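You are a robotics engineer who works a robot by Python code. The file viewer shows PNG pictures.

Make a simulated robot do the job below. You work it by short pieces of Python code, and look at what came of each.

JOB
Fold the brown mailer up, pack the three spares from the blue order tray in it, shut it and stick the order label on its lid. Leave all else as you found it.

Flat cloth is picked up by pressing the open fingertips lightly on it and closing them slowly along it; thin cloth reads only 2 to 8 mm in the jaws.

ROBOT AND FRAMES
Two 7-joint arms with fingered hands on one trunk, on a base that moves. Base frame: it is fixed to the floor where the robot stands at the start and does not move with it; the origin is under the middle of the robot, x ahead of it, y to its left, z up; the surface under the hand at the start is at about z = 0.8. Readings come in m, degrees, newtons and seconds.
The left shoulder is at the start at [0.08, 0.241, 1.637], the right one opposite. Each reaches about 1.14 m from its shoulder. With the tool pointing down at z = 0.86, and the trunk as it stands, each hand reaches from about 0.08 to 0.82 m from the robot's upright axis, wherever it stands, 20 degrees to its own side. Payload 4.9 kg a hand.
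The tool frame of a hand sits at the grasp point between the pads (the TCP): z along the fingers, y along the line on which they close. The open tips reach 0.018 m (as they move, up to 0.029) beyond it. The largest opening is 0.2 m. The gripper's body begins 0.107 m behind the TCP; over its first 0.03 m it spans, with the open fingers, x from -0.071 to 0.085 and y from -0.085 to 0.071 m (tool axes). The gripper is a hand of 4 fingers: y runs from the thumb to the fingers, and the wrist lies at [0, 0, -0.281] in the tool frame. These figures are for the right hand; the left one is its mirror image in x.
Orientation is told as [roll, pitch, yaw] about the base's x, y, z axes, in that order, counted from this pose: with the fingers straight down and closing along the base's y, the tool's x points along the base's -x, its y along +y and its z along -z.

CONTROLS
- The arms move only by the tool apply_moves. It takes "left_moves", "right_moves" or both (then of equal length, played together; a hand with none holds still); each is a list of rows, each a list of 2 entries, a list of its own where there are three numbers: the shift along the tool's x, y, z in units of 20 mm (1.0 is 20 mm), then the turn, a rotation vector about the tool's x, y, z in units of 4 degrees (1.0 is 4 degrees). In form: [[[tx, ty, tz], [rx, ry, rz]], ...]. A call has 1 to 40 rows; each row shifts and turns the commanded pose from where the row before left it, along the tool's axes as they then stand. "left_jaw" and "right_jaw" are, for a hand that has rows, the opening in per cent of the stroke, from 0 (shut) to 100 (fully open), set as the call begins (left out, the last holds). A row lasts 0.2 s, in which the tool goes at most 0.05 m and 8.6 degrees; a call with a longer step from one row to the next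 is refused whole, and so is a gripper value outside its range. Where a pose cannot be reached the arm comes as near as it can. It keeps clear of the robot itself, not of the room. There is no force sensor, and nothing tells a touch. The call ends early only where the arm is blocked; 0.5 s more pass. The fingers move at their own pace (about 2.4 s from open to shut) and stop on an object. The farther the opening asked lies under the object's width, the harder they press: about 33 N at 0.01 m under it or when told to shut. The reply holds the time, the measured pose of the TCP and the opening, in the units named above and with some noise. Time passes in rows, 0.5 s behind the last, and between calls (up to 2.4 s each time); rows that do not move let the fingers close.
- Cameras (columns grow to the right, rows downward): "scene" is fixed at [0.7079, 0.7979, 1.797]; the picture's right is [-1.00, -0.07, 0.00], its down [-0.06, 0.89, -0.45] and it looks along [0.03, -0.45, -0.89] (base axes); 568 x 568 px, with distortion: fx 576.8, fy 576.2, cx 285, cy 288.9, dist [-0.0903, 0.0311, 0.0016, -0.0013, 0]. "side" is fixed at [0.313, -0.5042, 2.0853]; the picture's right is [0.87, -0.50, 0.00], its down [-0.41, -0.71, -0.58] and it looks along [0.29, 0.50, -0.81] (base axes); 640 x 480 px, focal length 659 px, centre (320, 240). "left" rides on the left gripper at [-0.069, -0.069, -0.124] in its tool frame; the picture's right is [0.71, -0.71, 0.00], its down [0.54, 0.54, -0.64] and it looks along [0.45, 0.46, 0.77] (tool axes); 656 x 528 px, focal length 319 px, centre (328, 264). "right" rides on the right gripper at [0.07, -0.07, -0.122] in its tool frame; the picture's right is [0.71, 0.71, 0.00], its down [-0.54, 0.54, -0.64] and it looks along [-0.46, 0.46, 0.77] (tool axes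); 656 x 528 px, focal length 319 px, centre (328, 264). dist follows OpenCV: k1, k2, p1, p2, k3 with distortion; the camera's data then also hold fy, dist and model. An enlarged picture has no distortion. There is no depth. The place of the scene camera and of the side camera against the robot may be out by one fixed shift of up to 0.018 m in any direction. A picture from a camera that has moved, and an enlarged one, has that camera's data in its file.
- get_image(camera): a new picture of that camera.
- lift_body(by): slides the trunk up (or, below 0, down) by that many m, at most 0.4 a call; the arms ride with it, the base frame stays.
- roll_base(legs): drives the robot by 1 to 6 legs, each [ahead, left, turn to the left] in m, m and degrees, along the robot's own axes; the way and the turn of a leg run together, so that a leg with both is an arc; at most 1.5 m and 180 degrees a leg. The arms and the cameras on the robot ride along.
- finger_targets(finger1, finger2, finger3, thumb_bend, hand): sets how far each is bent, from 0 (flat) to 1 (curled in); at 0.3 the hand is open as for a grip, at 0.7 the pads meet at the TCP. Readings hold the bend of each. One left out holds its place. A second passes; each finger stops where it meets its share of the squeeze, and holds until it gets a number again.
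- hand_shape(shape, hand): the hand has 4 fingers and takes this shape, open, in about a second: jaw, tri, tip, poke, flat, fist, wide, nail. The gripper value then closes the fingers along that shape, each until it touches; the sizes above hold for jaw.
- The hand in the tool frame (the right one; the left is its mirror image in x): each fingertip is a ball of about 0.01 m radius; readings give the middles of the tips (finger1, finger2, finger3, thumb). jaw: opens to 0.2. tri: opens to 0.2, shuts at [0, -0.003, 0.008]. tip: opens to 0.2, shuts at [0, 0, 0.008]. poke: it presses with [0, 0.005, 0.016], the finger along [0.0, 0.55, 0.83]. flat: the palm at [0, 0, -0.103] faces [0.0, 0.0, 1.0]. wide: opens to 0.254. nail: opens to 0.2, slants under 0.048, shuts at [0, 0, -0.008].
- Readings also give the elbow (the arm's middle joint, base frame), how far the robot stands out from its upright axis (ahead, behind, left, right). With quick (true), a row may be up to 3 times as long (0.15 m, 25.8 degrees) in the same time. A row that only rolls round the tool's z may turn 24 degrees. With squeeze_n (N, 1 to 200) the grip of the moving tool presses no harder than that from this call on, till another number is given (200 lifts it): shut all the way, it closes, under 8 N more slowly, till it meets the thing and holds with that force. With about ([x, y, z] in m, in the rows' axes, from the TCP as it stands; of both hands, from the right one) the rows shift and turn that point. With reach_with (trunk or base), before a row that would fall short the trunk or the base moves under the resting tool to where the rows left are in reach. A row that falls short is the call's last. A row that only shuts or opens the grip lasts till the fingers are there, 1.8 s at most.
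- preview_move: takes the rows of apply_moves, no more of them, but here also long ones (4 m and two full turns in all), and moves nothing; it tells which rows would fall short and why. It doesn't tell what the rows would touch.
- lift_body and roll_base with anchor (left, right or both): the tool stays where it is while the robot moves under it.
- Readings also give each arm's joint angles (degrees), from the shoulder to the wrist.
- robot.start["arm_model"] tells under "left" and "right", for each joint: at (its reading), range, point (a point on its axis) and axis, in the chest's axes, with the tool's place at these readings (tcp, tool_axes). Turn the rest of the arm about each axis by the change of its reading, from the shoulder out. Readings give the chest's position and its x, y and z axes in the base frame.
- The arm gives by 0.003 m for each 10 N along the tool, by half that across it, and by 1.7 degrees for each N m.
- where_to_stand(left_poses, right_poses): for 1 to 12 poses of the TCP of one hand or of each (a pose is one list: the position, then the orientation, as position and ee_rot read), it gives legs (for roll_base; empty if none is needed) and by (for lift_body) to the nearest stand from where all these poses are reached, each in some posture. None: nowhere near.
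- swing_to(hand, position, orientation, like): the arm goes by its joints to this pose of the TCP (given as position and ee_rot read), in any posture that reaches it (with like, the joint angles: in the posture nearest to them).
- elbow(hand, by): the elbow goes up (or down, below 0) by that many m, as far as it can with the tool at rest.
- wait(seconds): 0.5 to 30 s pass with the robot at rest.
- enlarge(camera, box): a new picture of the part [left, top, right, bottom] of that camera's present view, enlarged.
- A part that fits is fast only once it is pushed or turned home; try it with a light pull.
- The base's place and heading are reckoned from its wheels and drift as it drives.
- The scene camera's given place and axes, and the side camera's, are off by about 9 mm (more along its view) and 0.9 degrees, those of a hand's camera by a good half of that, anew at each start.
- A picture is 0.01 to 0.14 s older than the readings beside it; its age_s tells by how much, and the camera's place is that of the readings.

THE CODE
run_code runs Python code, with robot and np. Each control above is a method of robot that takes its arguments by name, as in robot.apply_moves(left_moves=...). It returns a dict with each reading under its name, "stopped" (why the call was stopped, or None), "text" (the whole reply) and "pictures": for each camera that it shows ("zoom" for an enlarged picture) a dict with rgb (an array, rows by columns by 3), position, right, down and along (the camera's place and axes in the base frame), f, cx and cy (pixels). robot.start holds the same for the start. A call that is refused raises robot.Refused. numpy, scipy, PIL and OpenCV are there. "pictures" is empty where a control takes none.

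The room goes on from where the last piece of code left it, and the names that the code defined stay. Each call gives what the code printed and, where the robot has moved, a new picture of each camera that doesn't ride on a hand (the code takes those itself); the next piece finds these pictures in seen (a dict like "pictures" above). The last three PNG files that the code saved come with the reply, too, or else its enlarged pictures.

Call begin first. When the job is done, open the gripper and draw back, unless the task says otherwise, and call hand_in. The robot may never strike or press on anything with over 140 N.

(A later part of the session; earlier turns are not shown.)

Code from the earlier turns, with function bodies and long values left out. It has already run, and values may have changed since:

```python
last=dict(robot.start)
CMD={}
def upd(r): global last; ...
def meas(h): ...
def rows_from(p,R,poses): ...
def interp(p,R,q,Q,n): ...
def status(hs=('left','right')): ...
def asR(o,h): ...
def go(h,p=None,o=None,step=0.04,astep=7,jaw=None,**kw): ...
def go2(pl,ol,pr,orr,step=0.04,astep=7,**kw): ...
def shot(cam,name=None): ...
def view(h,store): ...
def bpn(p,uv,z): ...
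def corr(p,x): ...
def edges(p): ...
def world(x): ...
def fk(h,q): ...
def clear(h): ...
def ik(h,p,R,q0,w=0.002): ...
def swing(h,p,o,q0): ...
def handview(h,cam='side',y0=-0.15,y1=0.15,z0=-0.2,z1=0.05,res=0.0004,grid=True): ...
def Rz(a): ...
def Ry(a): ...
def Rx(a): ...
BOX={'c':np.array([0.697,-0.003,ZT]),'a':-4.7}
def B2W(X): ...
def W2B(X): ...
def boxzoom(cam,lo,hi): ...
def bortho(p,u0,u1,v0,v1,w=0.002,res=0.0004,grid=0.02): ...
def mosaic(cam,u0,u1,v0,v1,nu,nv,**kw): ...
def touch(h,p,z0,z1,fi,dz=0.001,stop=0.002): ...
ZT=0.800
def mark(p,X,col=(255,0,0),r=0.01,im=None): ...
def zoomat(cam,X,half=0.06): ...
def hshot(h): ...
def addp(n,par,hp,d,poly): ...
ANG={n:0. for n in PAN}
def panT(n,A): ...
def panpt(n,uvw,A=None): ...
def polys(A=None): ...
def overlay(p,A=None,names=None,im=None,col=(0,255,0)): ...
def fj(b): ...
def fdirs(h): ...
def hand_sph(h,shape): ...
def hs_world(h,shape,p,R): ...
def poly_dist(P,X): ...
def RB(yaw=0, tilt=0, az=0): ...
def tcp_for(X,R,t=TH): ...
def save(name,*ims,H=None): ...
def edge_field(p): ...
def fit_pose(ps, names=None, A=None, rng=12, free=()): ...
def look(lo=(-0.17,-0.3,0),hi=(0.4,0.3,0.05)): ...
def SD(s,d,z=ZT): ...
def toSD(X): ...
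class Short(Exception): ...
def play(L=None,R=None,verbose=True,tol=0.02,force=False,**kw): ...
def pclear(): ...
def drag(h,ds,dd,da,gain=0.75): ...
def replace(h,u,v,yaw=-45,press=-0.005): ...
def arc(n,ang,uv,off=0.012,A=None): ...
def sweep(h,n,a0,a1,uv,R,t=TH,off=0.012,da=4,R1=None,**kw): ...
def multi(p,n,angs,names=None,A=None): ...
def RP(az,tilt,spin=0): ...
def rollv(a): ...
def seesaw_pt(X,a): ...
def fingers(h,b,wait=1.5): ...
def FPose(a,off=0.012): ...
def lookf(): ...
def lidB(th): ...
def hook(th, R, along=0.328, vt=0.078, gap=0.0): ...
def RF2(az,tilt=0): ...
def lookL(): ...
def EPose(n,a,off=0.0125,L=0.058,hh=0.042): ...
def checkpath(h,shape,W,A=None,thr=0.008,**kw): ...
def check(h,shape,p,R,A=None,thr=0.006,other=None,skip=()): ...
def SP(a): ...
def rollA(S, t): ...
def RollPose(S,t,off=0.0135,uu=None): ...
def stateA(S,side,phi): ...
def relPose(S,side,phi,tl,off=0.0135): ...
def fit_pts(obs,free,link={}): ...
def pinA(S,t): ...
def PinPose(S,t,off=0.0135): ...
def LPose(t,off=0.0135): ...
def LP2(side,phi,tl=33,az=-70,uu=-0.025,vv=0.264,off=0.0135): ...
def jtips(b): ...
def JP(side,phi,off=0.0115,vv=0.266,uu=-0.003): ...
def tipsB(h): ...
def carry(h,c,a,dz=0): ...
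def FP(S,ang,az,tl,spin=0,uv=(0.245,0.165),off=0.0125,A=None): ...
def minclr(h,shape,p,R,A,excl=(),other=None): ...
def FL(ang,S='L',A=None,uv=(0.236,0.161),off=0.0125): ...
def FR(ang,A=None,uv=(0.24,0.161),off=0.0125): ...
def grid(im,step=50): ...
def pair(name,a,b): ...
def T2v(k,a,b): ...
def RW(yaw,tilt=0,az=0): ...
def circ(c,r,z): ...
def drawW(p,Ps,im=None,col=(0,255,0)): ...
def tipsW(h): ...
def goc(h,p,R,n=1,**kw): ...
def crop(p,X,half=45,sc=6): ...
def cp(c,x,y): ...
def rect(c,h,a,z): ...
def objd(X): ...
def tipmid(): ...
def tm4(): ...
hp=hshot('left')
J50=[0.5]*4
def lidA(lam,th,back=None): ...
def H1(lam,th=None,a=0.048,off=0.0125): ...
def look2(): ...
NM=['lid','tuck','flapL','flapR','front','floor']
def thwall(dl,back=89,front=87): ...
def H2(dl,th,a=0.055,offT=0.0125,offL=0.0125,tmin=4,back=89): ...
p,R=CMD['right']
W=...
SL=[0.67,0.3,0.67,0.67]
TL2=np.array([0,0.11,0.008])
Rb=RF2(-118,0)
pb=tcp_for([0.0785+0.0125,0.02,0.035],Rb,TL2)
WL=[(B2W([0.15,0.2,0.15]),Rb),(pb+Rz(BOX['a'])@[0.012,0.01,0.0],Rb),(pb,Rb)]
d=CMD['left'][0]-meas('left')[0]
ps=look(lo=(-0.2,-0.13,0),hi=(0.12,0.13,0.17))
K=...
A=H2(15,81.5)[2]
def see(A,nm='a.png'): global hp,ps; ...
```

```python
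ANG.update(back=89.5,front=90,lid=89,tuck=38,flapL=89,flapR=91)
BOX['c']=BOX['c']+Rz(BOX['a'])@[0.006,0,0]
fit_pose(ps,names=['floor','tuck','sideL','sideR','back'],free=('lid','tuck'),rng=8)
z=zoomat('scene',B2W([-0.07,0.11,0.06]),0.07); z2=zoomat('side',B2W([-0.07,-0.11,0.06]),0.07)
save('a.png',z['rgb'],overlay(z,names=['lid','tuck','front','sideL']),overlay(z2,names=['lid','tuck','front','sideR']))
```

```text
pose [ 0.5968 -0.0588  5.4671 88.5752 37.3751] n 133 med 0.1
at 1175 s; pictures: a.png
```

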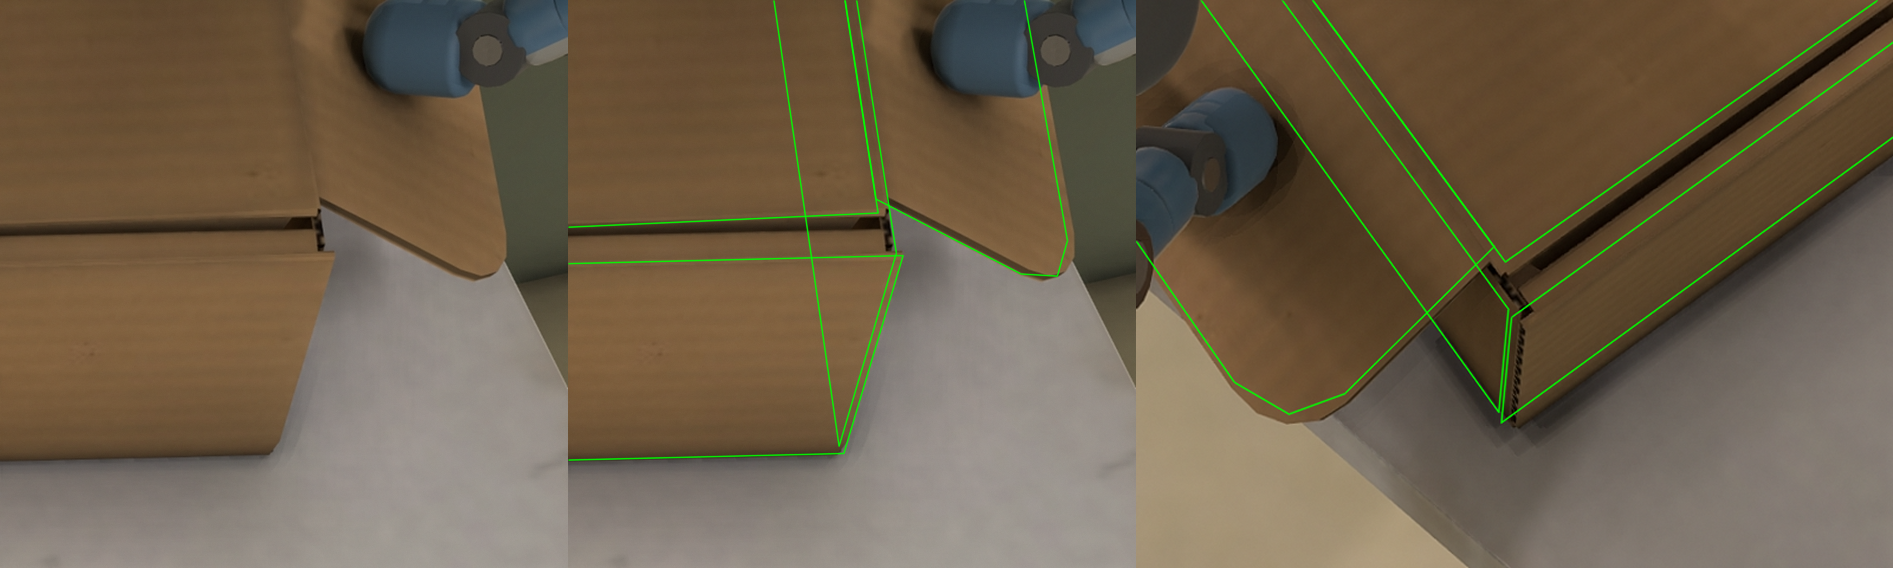

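```python
print([(dl,round(thwall(dl,90,90)[0])) for dl in [1,2,3,4,6,8,12,16,20,24,28,30]])
def H3(dl,th,a=0.055,**k): return H2(dl,th,a=a,offL=0.014,back=90,**k)
p,R=CMD['right']
K=[(2.5,36,0.04),(2.5,36,0.048),(2.5,38,0.055),(2.5,44,0.056),(2.5,50,0.056),(2.7,56,0.056),(3,62,0.056),(3.5,67,0.056),(4,72,0.056),(5,76,0.056),(6,79,0.056)]
ol=('left',SL,*meas('left'))
for k in K[::3]+[K[-1]]:
    ph,Rh,A=H3(*k); print(k,W2B(ph).round(3),check('right',J50,ph,Rh,A,thr=0.008,other=ol))
go('right',*H3(*K[0])[:2],step=0.006,astep=3,verbose=False)
play(R=[H3(*k)[:2] for k in K[1:]])
see(H3(*K[-1])[2]); print(tipsB('left')[1],tipsB('right'))
```

```text
[(1, 29), (2, 48), (3, 60), (4, 67), (6, 76), (8, 81), (12, 88), (16, 92), (20, 95), (24, 98), (28, 101), (30, 102)]
(2.5, 36, 0.04) [-0.075 -0.     0.097] lid/f1.tip:2 lid/f2.tip:2 tuck/f0.tip:1 tuck/f3.tip:1
(2.5, 44, 0.056) [-0.09   0.     0.088] lid/f1.tip:2 lid/f2.tip:2 tuck/f0.tip:1 tuck/f3.tip:1
(3, 62, 0.056) [-0.085  0.     0.082] lid/f1.tip:2 lid/f2.tip:2 tuck/f0.tip:0 tuck/f3.tip:0
(5, 76, 0.056) [-0.079 -0.     0.082] lid/f1.tip:2 lid/f2.tip:2 tuck/f0.tip:0 tuck/f3.tip:0
(6, 79, 0.056) [-0.077 -0.     0.084] lid/f1.tip:2 lid/f2.tip:2 tuck/f0.tip:0 tuck/f3.tip:0
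right p [ 0.5161 -0.0658  0.8884] rpy [35.0, -28.9, -48.3] err mm [-3.9  0.4  4.5] deg [0.6 1.7 0.8] w 0.1011
[0.0947 0.0233 0.0348] [[-0.1064  0.0414  0.0547]
 [-0.0462  0.0428  0.1126]
 [-0.0454 -0.0412  0.1111]
 [-0.1056 -0.0421  0.0522]]
at 1179 s; pictures: scene, side, a.png, raw.png
```

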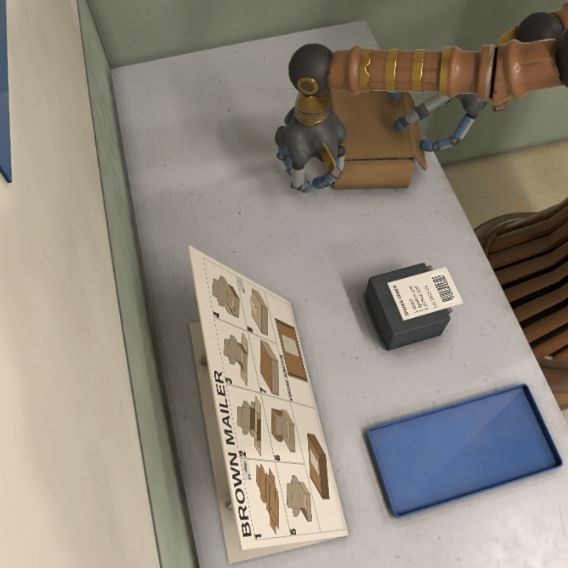

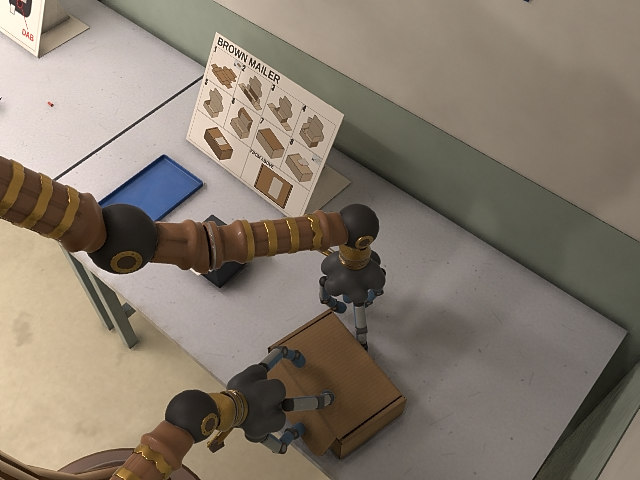

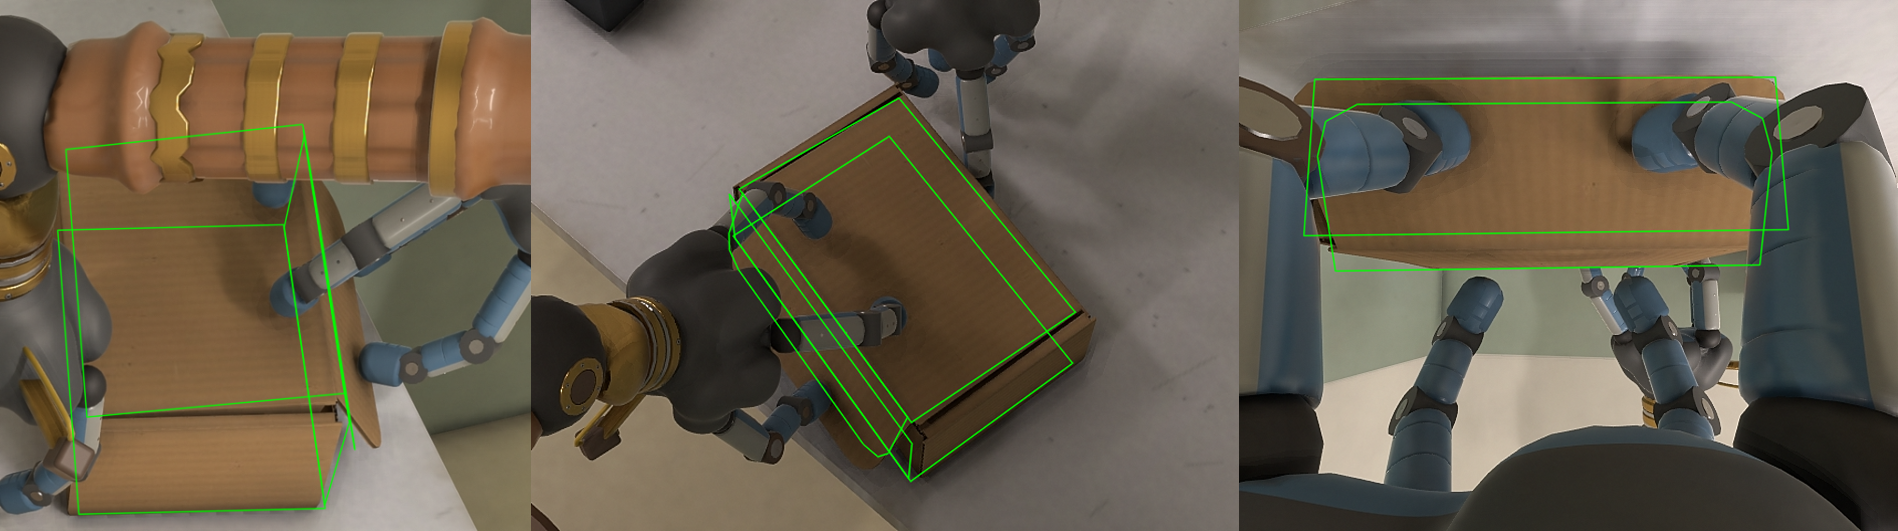

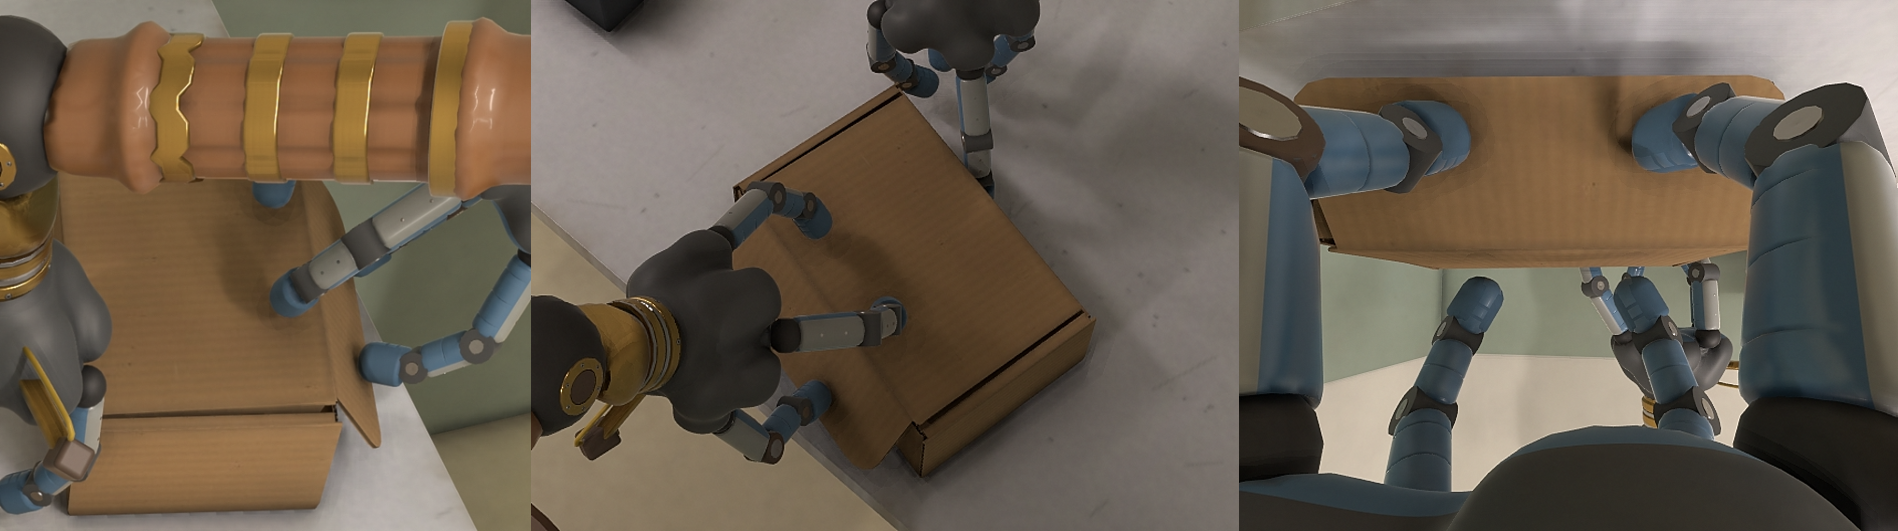

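```python
play(R=[H3(*k)[:2] for k in [(4,72,0.056),(3,62,0.056),(2.5,50,0.056),(2.5,40,0.056),(3,32,0.054),(5,27,0.052)]]+[H3(d,26,0.05)[:2] for d in [8,12,16,20,24,28,32,36,40]])
p,R=CMD['right']; go('right',B2W([-0.12,0,0.25]),RB(-45,30,0))
go('left',CMD['left'][0]+Rz(BOX['a'])@[0.012,0.03,0.02],Rb,step=0.02); go('left',B2W([0.15,0.22,0.17]),Rb); go('left',[0.42,0.33,1.0],RF2(-60,0))
ps=look(lo=(-0.15,-0.13,0),hi=(0.11,0.13,0.2))
ANG.update(lid=60,tuck=30,front=88,back=88); BOX['c']=BOX['c']+Rz(BOX['a'])@[0.003,0,0]
fit_pose(ps,names=['floor','tuck','sideL','sideR','back','front','lid'],free=('lid','tuck','back'),rng=14)
save('a.png',overlay(ps[0],None,NM),overlay(ps[1],None,NM)); save('b.png',ps[0]['rgb'],ps[1]['rgb'],hshot('right')['rgb'])
```

```text
right p [ 0.5569 -0.0625  1.0155] rpy [2.8, -2.8, -39.5] err mm [1.8 0.3 1.3] deg [-0.   0.   0.1] w 0.1
right p [ 0.4767 -0.072   1.0508] rpy [22.2, -20.8, -43.5] err mm [-0.7 -1.7  0.8] deg [-0.1 -0.1  0.1] w 0.1
left p [0.7288 0.1062 0.8623] rpy [0.3, 0.2, 158.6] err mm [-1.  -1.2 -1.1] deg [-0.4 -0.1  0.2] w 0.01
left p [0.7238 0.1728 0.9687] rpy [0.3, 0.2, 158.5] err mm [-1.4 -1.6 -1.3] deg [-0.4 -0.1  0.1] w 0.01
left p [0.4183 0.3299 0.9988] rpy [0.3, 0.1, -144.3] err mm [-1.7 -0.1 -1.2] deg [-0.2 -0.3  0.2] w 0.0096
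pose [   0.5898   -0.0609    5.6742   72.7491 -456.5163   89.4035] n 178 med 0.32
at 1190 s; pictures: scene, side, a.png, b.png
```

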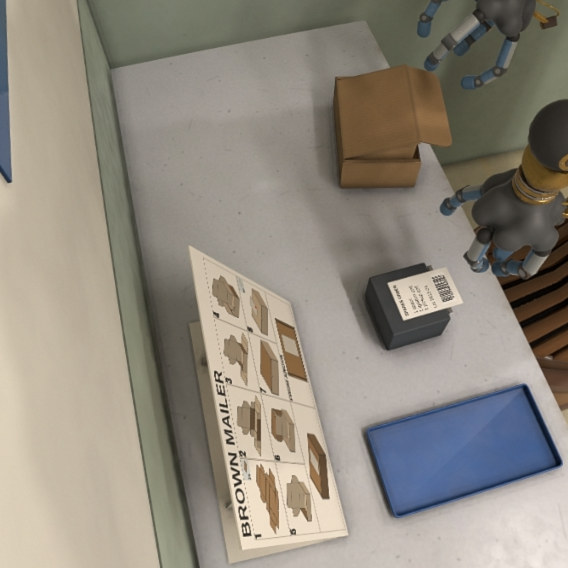

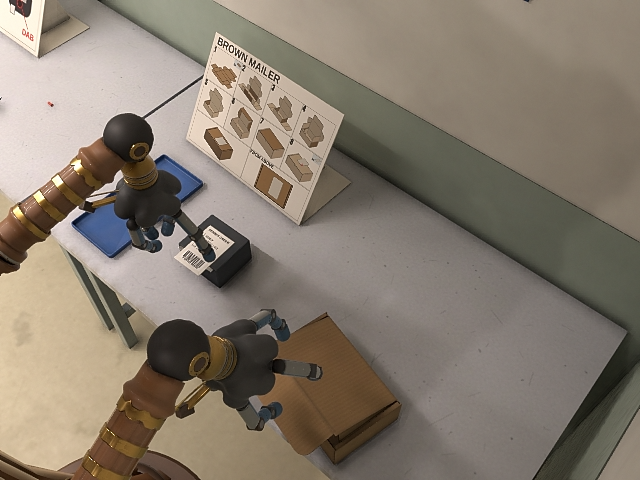

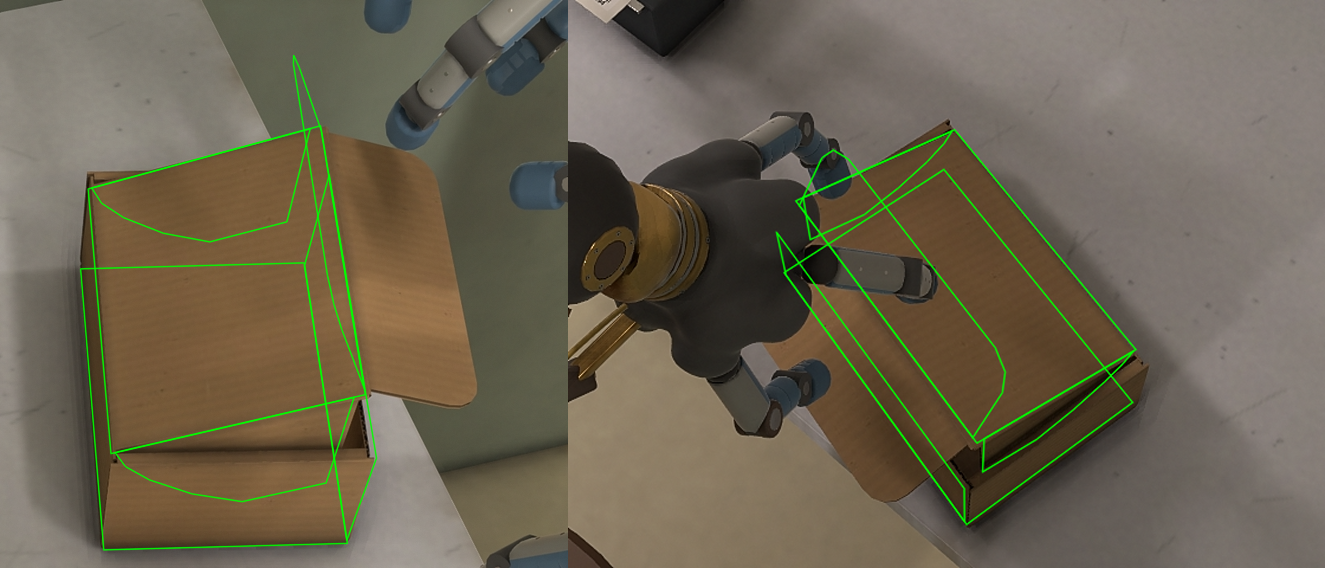

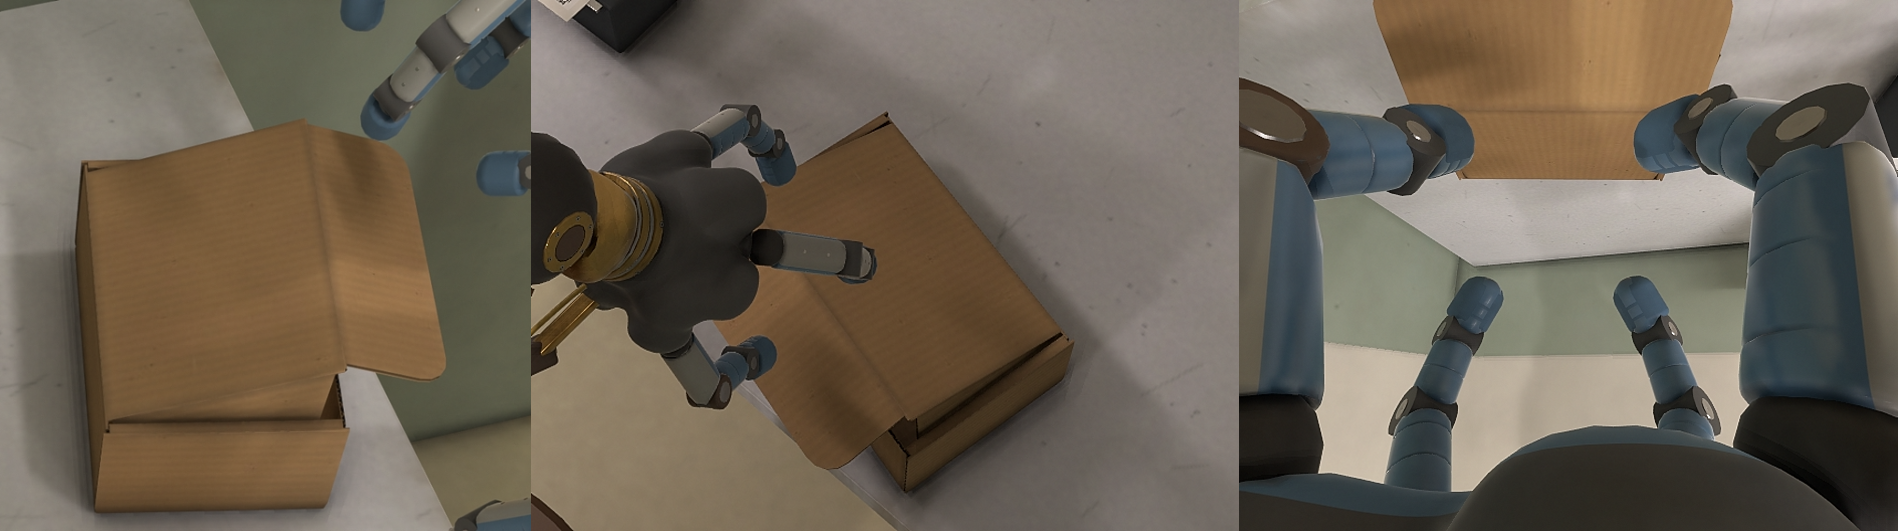

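```python
ANG.update(tuck=35)
fit_pose(ps,names=['floor','tuck','sideL','sideR','back','front','lid'],free=('lid','tuck'),rng=8)
save('a.png',overlay(ps[0],None,NM),overlay(ps[1],None,NM))
lam0=ANG['lid']+ANG['back']-90; th0=ANG['tuck']; print(lam0,th0)
def H4(lam,th,tl,a=0.058,back=88):
    A=lidA(lam,th,back); R=RB(-45,tl,0)
    return tcp_for(panpt('tuck',[0.3095+a,0,0.001],A),R,(0,0,0.009)),R,A
KP=[(lam0,th0,85),(60,th0,80),(45,th0,72),(30,th0,62),(15,th0,54),(12,50,60),(10,65,70),(8,80,78),(6,95,85),(5,105,90)]
q=np.array(last['right_joint angles'])
for k in KP:
    p,R,A=H4(*k); q,e=ik('right',p,R,q); print(np.round(k),W2B(p).round(3),q.round(),round(e,3),check('right',[0.69]*4,p,R,A,thr=0.008,skip=('tuck',)))
p,R,A=H4(*KP[0]); 
print(robot.preview_move(right_moves=rows_from(*CMD['right'],[(p-0.05*R[:,2],R),(p,R)]+[H4(*k)[:2] for k in KP[1:]]))['text'][:600])
```

```text
pose [ 0.5897 -0.0609  5.6714 73.1517 33.174 ] n 191 med 0.33
72.55524398552012 33.17404665346457
[73. 33. 85.] [-0.129  0.     0.112] [-77. -26.   9.  82. -98. -62.  80.] 0.003 
[60. 33. 80.] [-0.117  0.     0.156] [-75. -30.  10.  95. -88. -57.  67.] 0.0 
[45. 33. 72.] [-0.092 -0.     0.203] [-75. -32.  15. 109. -68. -54.  47.] 0.001 
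[30. 33. 62.] [-0.055 -0.     0.243] [-80. -30.  25. 118. -43. -57.  25.] 0.001 
[15. 33. 54.] [-0.009  0.     0.272] [-83. -24.  38. 121. -25. -63.   6.] 0.001 
[12 50 60] [-0.01   0.     0.261] [-82. -26.  34. 118. -34. -57.  15.] 0.0 
[10 65 70] [-0.01   0.     0.249] [-81. -28.  29. 112. -53. -51.  31.] 0.001 
[ 8 80 78] [-0.007  0.     0.235] [-82. -27.  28. 104. -70. -49.  47.] 0.001 
[ 6 95 85] [-0.001 -0.     0.222] [-86. -26.  29.  96. -84. -50.  62.] 0.001 
[  5 105  90] [ 0.004 -0.     0.213] [-89. -24.  31.  90. -93. -53.  71.] 0.0 
every row is in reach
right fingertips at the last pose, as now bent (base frame): [[0.598, -0.018, 0.971], [0.598, -0.018, 1.055], [0.606, -0.101, 1.055], [0.606, -0.101, 0.971]]
at 1190 s; pictures: scene, side, a.png
```

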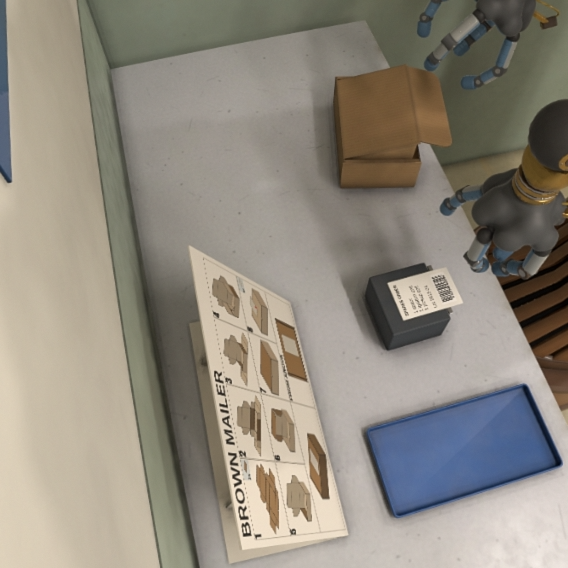

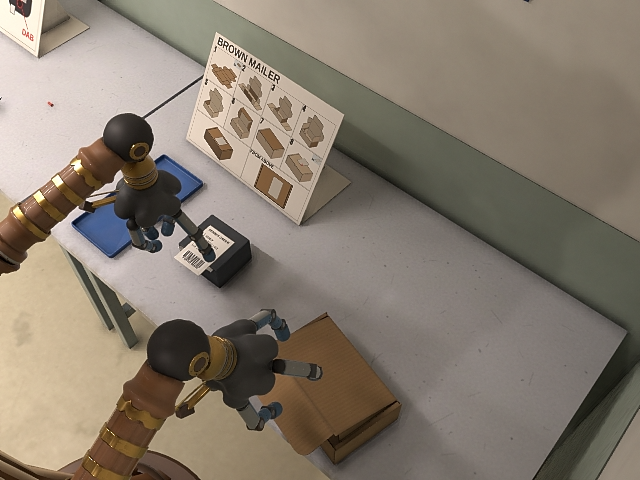

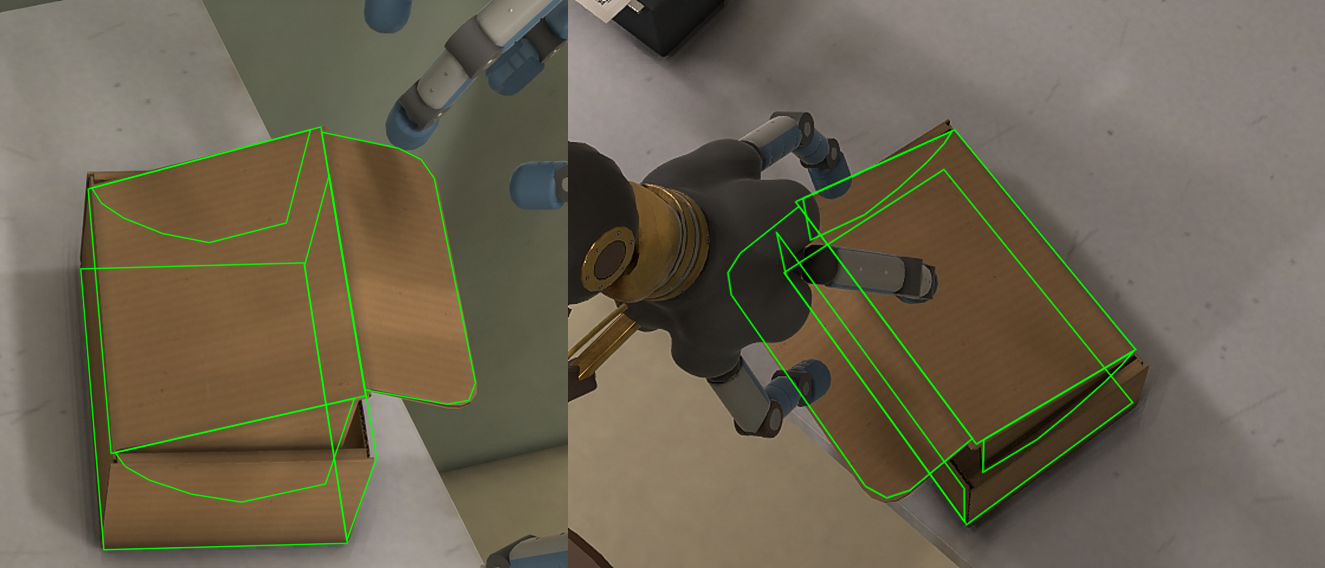

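```python
FP25=np.array([0.0175,-0.0175,0.008]); J25=[0.6]*4
def H5(lam,th,tl,a=0.06,off=0.0125,back=89):
    A=lidA(lam,th,back); R=RB(-45,tl,0)
    return tcp_for(panpt('tuck',[0.3095+a,0,0.001+off],A),R,FP25),R,A
p,R,A=H5(lam0,th0,74,0.063,0.018); p1=H5(lam0,th0,74,0.098,0.016)[0]
W=[(B2W([-0.17,0,0.2]),RB(-45,55,0)),(p1+Rz(BOX['a'])@[-0.005,0,0.03],R),(p1,R),(p,R)]
checkpath('right',J25,W)
play(R=[CMD['right']]*4,right_jaw=25)
for w in W[:3]: go('right',*w,step=0.025,verbose=False)
clear('right'); goc('right',*W[3],step=0.01); clear('right')
z=zoomat('scene',B2W([-0.12,0,0.11]),0.13); hp=hshot('right')
save('a.png',overlay(z,None,['tuck','lid']),overlay(hp,None,['tuck','front']))
```

```text
leg 0 {}
leg 1 {}
leg 2 {}
leg 3 {'tuck/f3.2': 5, 'tuck/f0.tip': 5, 'tuck/f3.tip': 5, 'tuck/f0.2': 5}
right p [ 0.4792 -0.0711  1.0512] rpy [22.1, -20.8, -43.5] err mm [ 1.8 -0.8  1.2] deg [-0.1  0.   0.1] w 0.0485
right elbow [-0.064  -0.3678  1.2112] wall clr elbow 0.383 wrist 0.556 q [-42.9, -30.4, -5.3, 93.8, -99.1, -41.3, 67.3]
right off mm [ 0.4  1.6 -0.3] cmd-p [-1.4 -0.8 -0.7]
right elbow [-0.0511 -0.3552  1.207 ] wall clr elbow 0.390 wrist 0.549 q [-42.1, -28.4, -3.2, 94.2, -96.6, -38.1, 64.0]
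at 1198 s; pictures: scene, side, a.png
```

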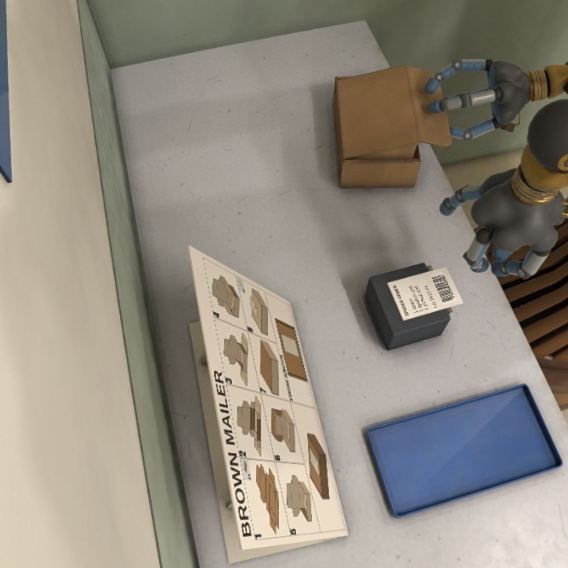

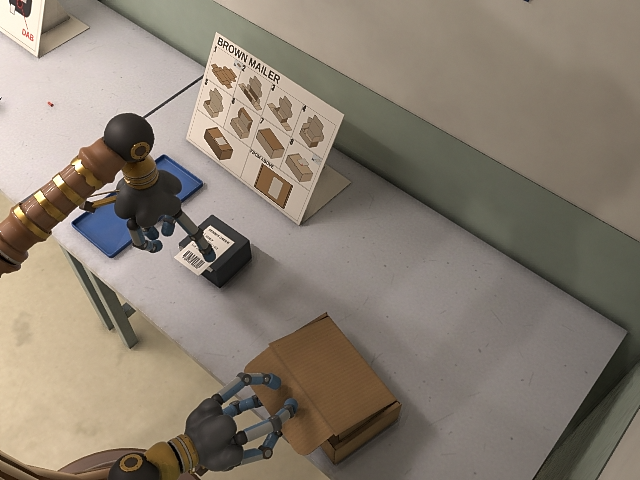

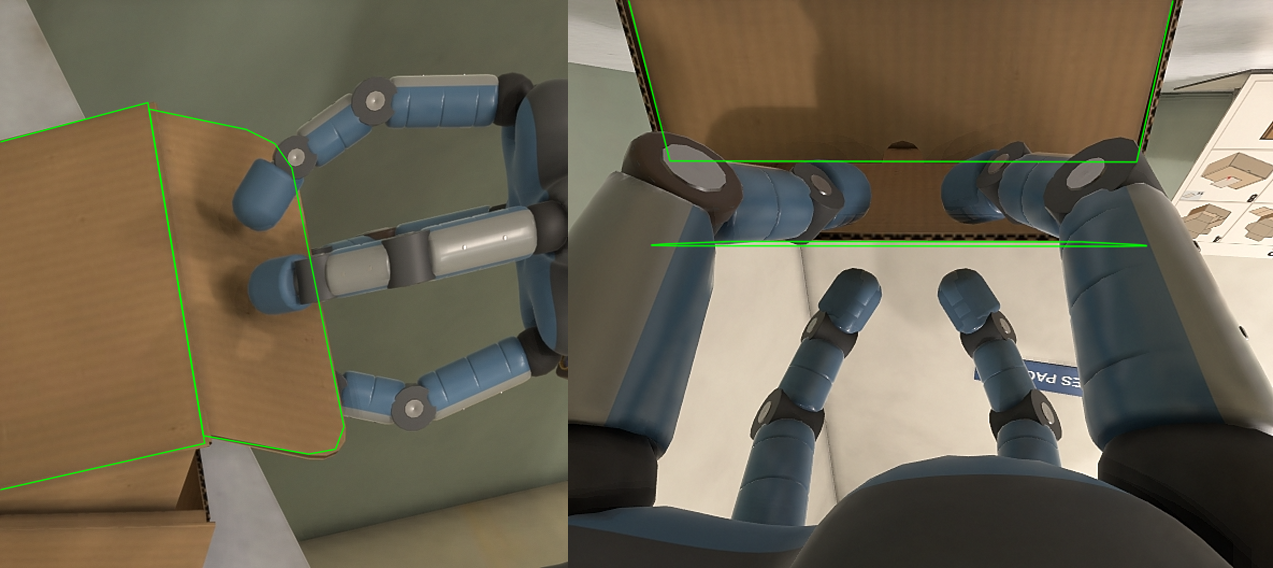

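```python
play(R=[H5(l,t,tl,a)[:2] for l,t,tl,a in [(72,33,74,0.061),(69,32,74,0.06),(65,31,73,0.059),(61,30,73,0.058),(57,30,72,0.057),(53,30,71,0.057),(49,30,70,0.057),(45,30,69,0.057)]])
z=zoomat('scene',B2W([-0.06,0,0.16]),0.15); a=overlay(z,H5(45,30,69)[2],['tuck','lid'])
p,R,A=H4(43,30,69,back=89)
play(R=interp(*CMD['right'],p,R,4)+[(p,R)]*2,right_jaw=0,squeeze_n=20); upd(robot.wait(seconds=0.5)); print(last['right_fingertips'])
z=zoomat('scene',B2W([-0.06,0,0.16]),0.15); hp=hshot('right')
save('a.png',a,overlay(z,A,['tuck','lid']),overlay(hp,A,['tuck','front']))
```

```text
right p [ 0.5063 -0.069   1.0187] rpy [61.2, -41.2, -64.3] err mm [0.9 0.3 1.3] deg [0.  0.3 0.1] w 0.0506
right p [ 0.5031 -0.0706  1.0137] rpy [61.4, -41.2, -64.4] err mm [ 0.9 -1.   1.1] deg [0.1 0.1 0.1] w 0.0364
[[0.0258, -0.001, 0.0038], [0.0049, 0.0061, 0.0046], [-0.0044, -0.0058, 0.0055], [0.0003, -0.0277, 0.0046]]
at 1202 s; pictures: scene, side, a.png
```

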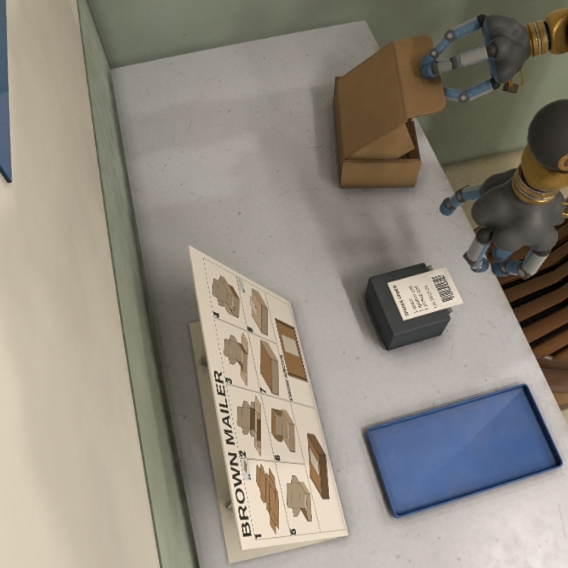

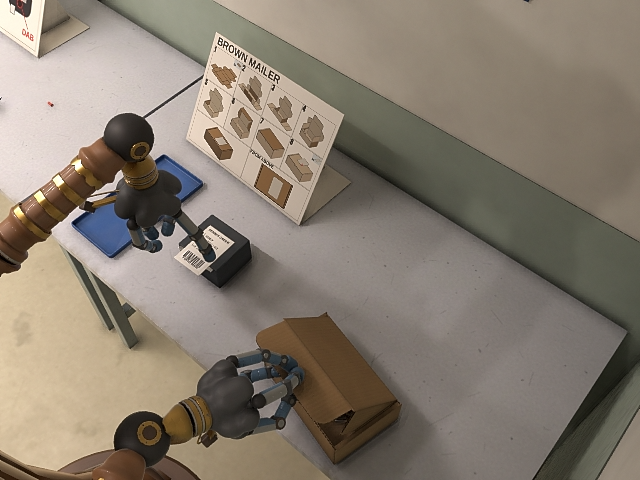

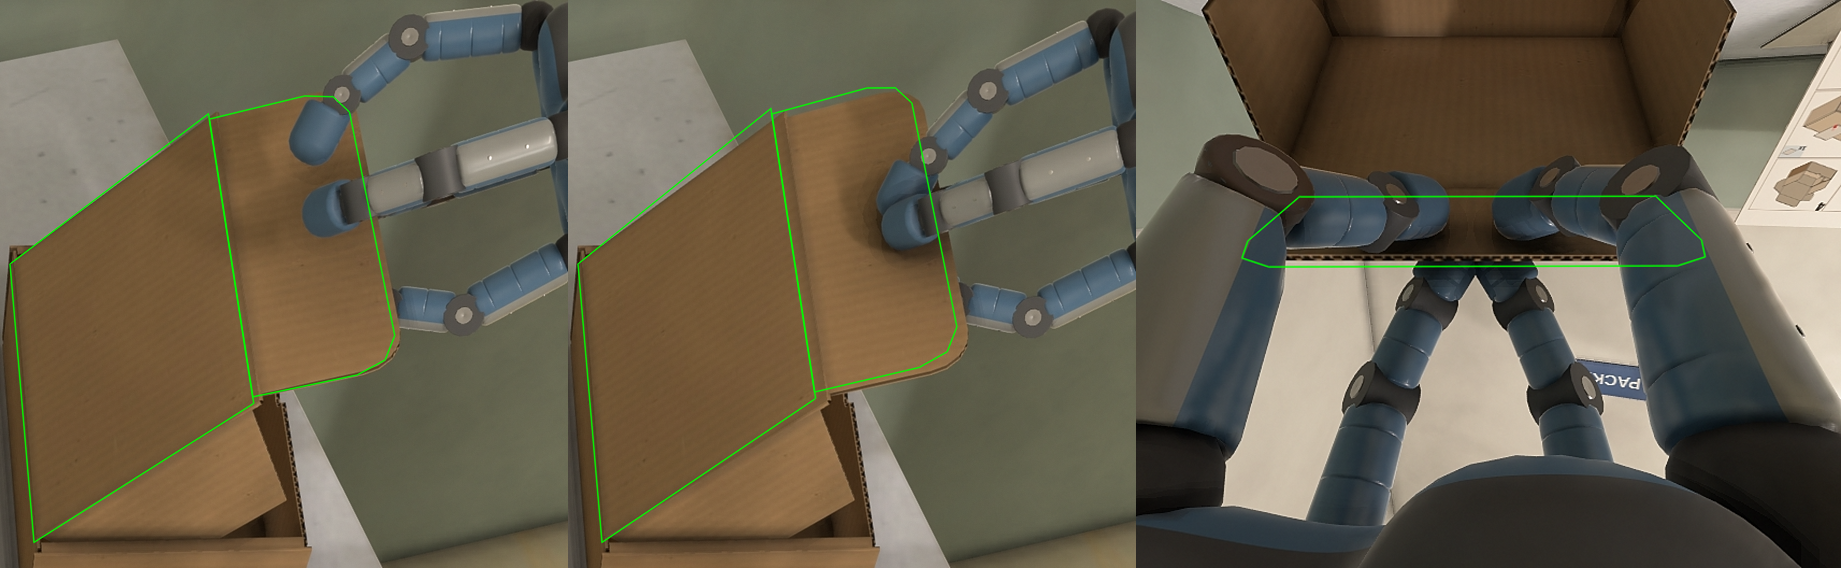

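```python
TP=np.array(last['right_fingertips']).mean(0); print(TP)
ANG.update(lid=46,tuck=29,back=89)
def fitLT(free=('lid','tuck'),rng=8,keep=False):
    global ps
    ps=look(lo=(-0.15,-0.13,0),hi=(0.13,0.13,0.3)); fit_pose(ps,names=['floor','tuck','sideL','sideR','back','front','lid'],free=free,rng=rng)
    print('lam',ANG['lid']+ANG['back']-90,'th',ANG['tuck'])
fitLT()
def pin_in_tuck():
    p,R=meas('right'); X=W2B(p+R@TP); Rm,t=panT('tuck',ANG); return (X-t)@Rm-[0.3095,0,0.001]
pin=pin_in_tuck(); print(pin)
def H6(lam,th,tl,back=88):
    A=lidA(lam,th,back); R=RB(-45,tl,0)
    return tcp_for(panpt('tuck',pin+[0.3095,0,0.001],A),R,TP),R,A
l0=ANG['lid']+ANG['back']-90; t0=ANG['tuck']
def path(K,n):
    K=np.array(K,float); s=np.r_[0,np.cumsum(np.abs(np.diff(K[:,:2],axis=0)).sum(1))]
    return [tuple(np.interp(t,s,K[:,i]) for i in range(K.shape[1])) for t in np.linspace(0,s[-1],n+1)[1:]]
K=path([(l0,t0,69),(35,32,63),(24,36,58),(20,45,61),(17,60,70)],20)
play(R=[H6(*k)[:2] for k in K]); clear('right')
ANG.update(lidA(17,60,88)); fitLT(); print(pin_in_tuck(),last['right_fingertips'])
save('a.png',overlay(ps[0],None,NM),overlay(ps[1],None,NM),hshot('right')['rgb'])
```

```text
[ 0.0066 -0.0071  0.0046]
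pose [ 0.5894 -0.0614  5.897  47.2266 25.8894] n 237 med 0.34
lam 46.22660430475082 th 25.889352951791903
[ 0.0582 -0.0004  0.0015]
right p [ 0.5672 -0.0645  1.0486] rpy [62.5, -41.8, -65.0] err mm [-0.5 -0.8 -0.1] deg [-0.2  0.1  0. ] w 0.0322
right elbow [-0.0329 -0.3345  1.1917] wall clr elbow 0.404 wrist 0.521 q [-39.2, -24.0, 3.5, 113.4, -53.2, -35.4, 15.0]
pose [ 0.5835 -0.0636  4.7205 17.3561 62.3793] n 164 med 0.13
lam 15.356089128306223 th 62.379280729466466
[0.0566 0.0001 0.0017] [[0.0223, -0.0021, 0.0031], [0.004, 0.005, 0.0046], [-0.0048, -0.0056, 0.0054], [0.0003, -0.0238, 0.0028]]
at 1207 s; pictures: scene, side, a.png
```

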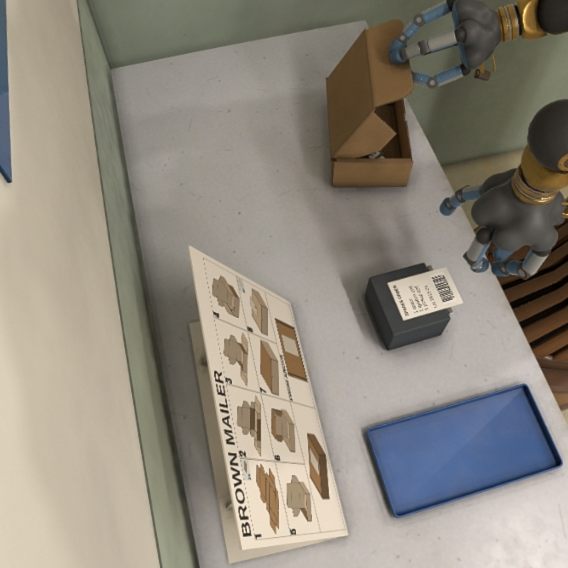

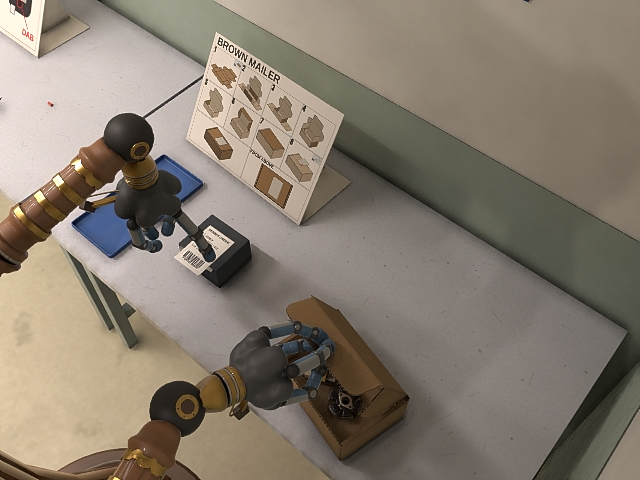

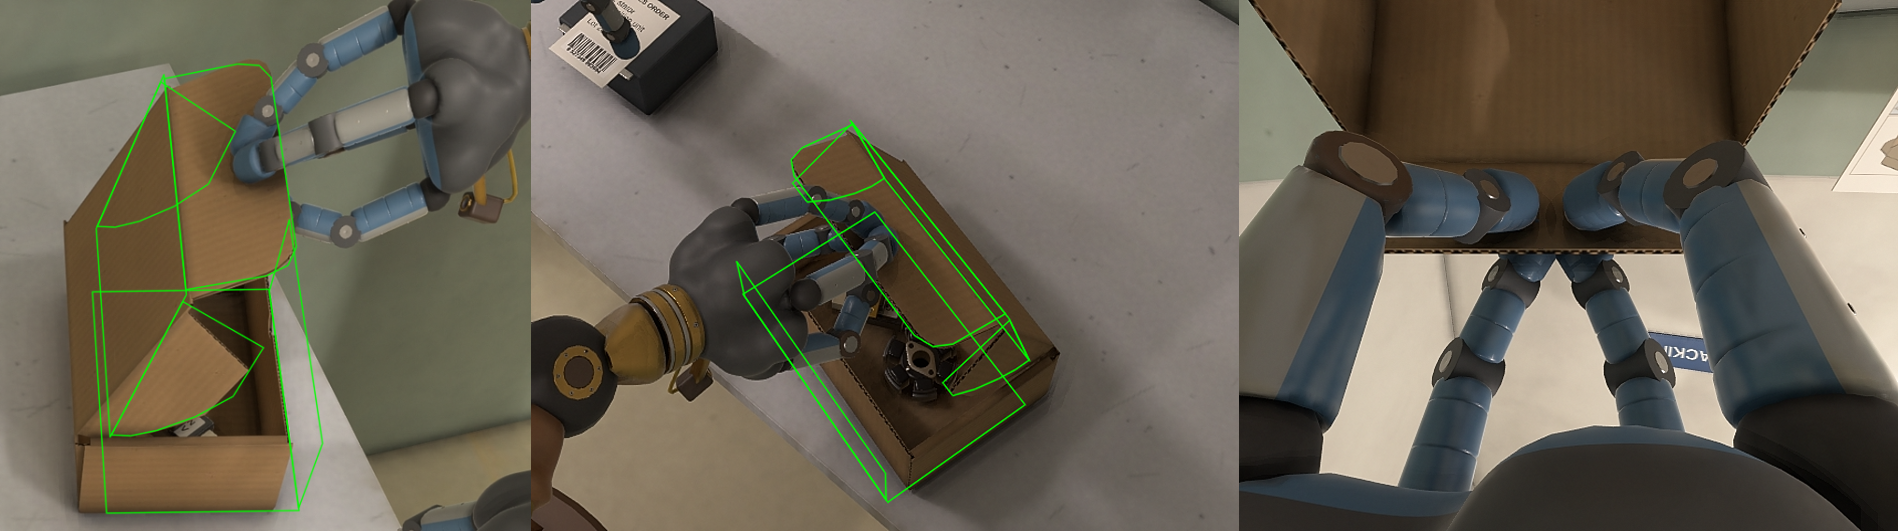

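```python
BOX['c']=np.array([0.605,-0.060,ZT]); BOX['a']=5.0; ANG.update(lidA(26,48,84))
fit_pose(ps,names=['floor','sideL','sideR'],rng=10)
fit_pose(ps,names=['floor','tuck','sideL','sideR','back','lid'],free=('lid','tuck','back'),rng=10)
print(ANG['lid']+ANG['back']-90,ANG['tuck'],pin_in_tuck())
save('a.png',overlay(ps[0],None,NM+['back','sideL']),overlay(ps[1],None,NM+['back','sideR']))
```

```text
pose [ 0.6045 -0.0619  4.7248] n 97 med 0.07
pose [ 0.6046 -0.0619  4.8006 34.0171 38.5273 83.7285] n 221 med 0.21
27.745522071574186 38.527334181518725 [0.0572 0.0002 0.0003]
at 1207 s; pictures: a.png
```

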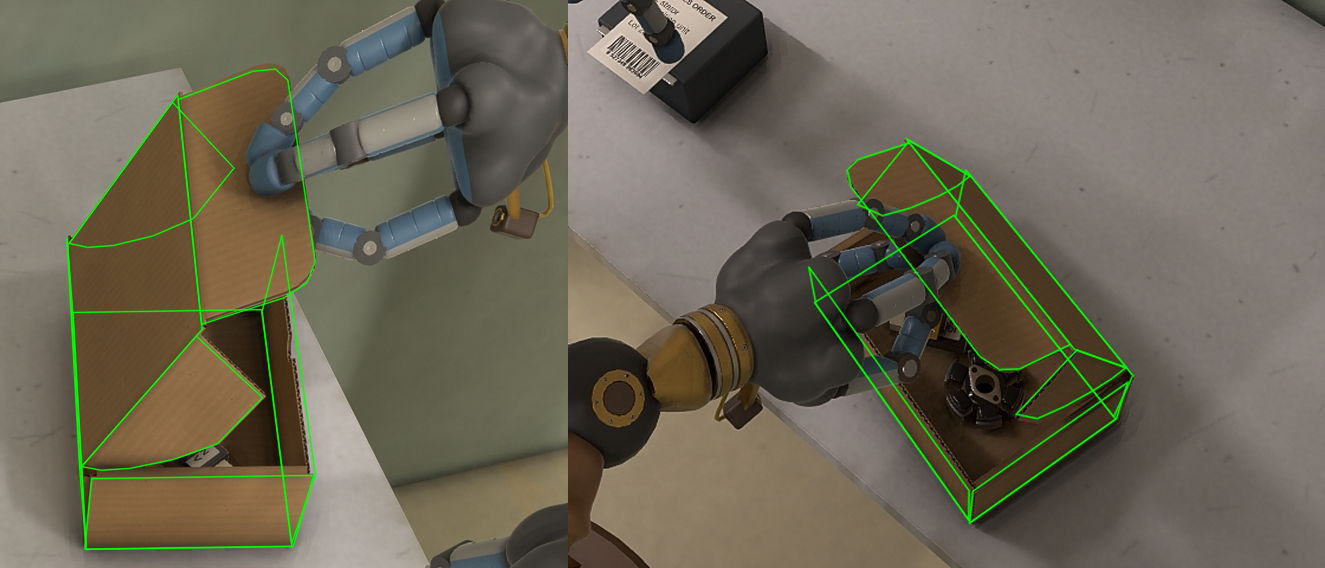

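```python
Rb=RF2(-120,0); 
for uu in np.arange(0.092,0.104,0.001):
    pb=tcp_for([uu,0.012,0.045],Rb,TL2)
    if minclr('left',SL,pb,Rb,ANG)[0]>=0: break
print(uu,check('left',SL,pb,Rb,thr=0.008),ik('left',pb,Rb,[0,25,15,55,0,-90,-100]))
WL=[(B2W([0.02,0.3,0.2]),RF2(-90,0)),(B2W([0.15,0.21,0.17]),Rb),(pb+Rz(BOX['a'])@[0.012,0.012,0.0],Rb),(pb,Rb)]
checkpath('left',SL,WL,other=('right',[0.66]*4,*meas('right')))
go('left',*WL[0],verbose=False); go('left',*WL[1],verbose=False); goc('left',*WL[2],step=0.025); d=CMD['left'][0]-meas('left')[0]
go('left',pb+np.clip(d,-.004,.004)-Rz(BOX['a'])@[0.001,0,0],Rb,step=0.005); print(tipsB('left')[1]); clear('left')
TP=np.array(last['right_fingertips']).mean(0); pin=pin_in_tuck(); print(TP,pin)
def H6(lam,th,tl,back=84):
    A=lidA(lam,th,back); R=RB(-45,tl,0)
    return tcp_for(panpt('tuck',pin+[0.3095,0,0.001],A),R,TP),R,A
K=path([(27.7,38.5,70),(22,48,68),(19,60,72),(18,70,78)],10)
play(R=[H6(*k)[:2] for k in K]); clear('right')
ANG.update(lidA(18,70,84))
ps=look(lo=(-0.15,-0.13,0),hi=(0.13,0.13,0.3)); save('a.png',overlay(ps[0],None,NM),overlay(ps[1],None,NM),hshot('right')['rgb']); print(tipsB('left')[1])
```

```text
0.096 back/f1.1:0 back/f1.2:-0 back/f1.tip:2 lid/f1.1:0 lid/f1.2:2 (array([ -17.2302,   38.6122,    5.7605,   34.3947,   -3.6813,  -73.0125, -101.3857]), np.float64(0.0010903470847297737))
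leg 0 {}
leg 1 {}
leg 2 {'back/f1.tip': 6, 'lid/f1.2': 7, 'lid/f1.tip': 6, 'back/f1.2': 7}
leg 3 {'lid/f1.1': 0, 'back/f1.tip': 2, 'lid/f1.2': 2, 'back/f1.1': 0, 'back/f1.2': 0}
left off mm [-0.2  0.7  0.8] cmd-p [0. 0. 0.]
left p [0.7444 0.0576 0.852 ] rpy [0.2, 0.0, 155.1] err mm [-0.9  0.8 -0.2] deg [-0.2  0.1  0.3] w 0.0096
[0.0962 0.0123 0.044 ]
left elbow [0.3648 0.1471 1.2836] wall clr elbow 0.727 wrist 0.518 q [-20.1, 36.7, 12.3, 38.6, -7.5, -74.7, -102.8]
[ 0.0055 -0.0062  0.0039] [ 0.0583 -0.0002 -0.001 ]
right p [ 0.5831 -0.0653  1.0399] rpy [73.6, -44.1, -73.5] err mm [-0.6 -1.9  2.8] deg [-0.3 -0.3  0.2] w 0.0317
right elbow [-0.0257 -0.3217  1.1884] wall clr elbow 0.413 wrist 0.522 q [-36.4, -22.3, 1.5, 105.7, -77.8, -30.0, 37.9]
[0.0984 0.014  0.0435]
at 1217 s; pictures: scene, side, a.png
```

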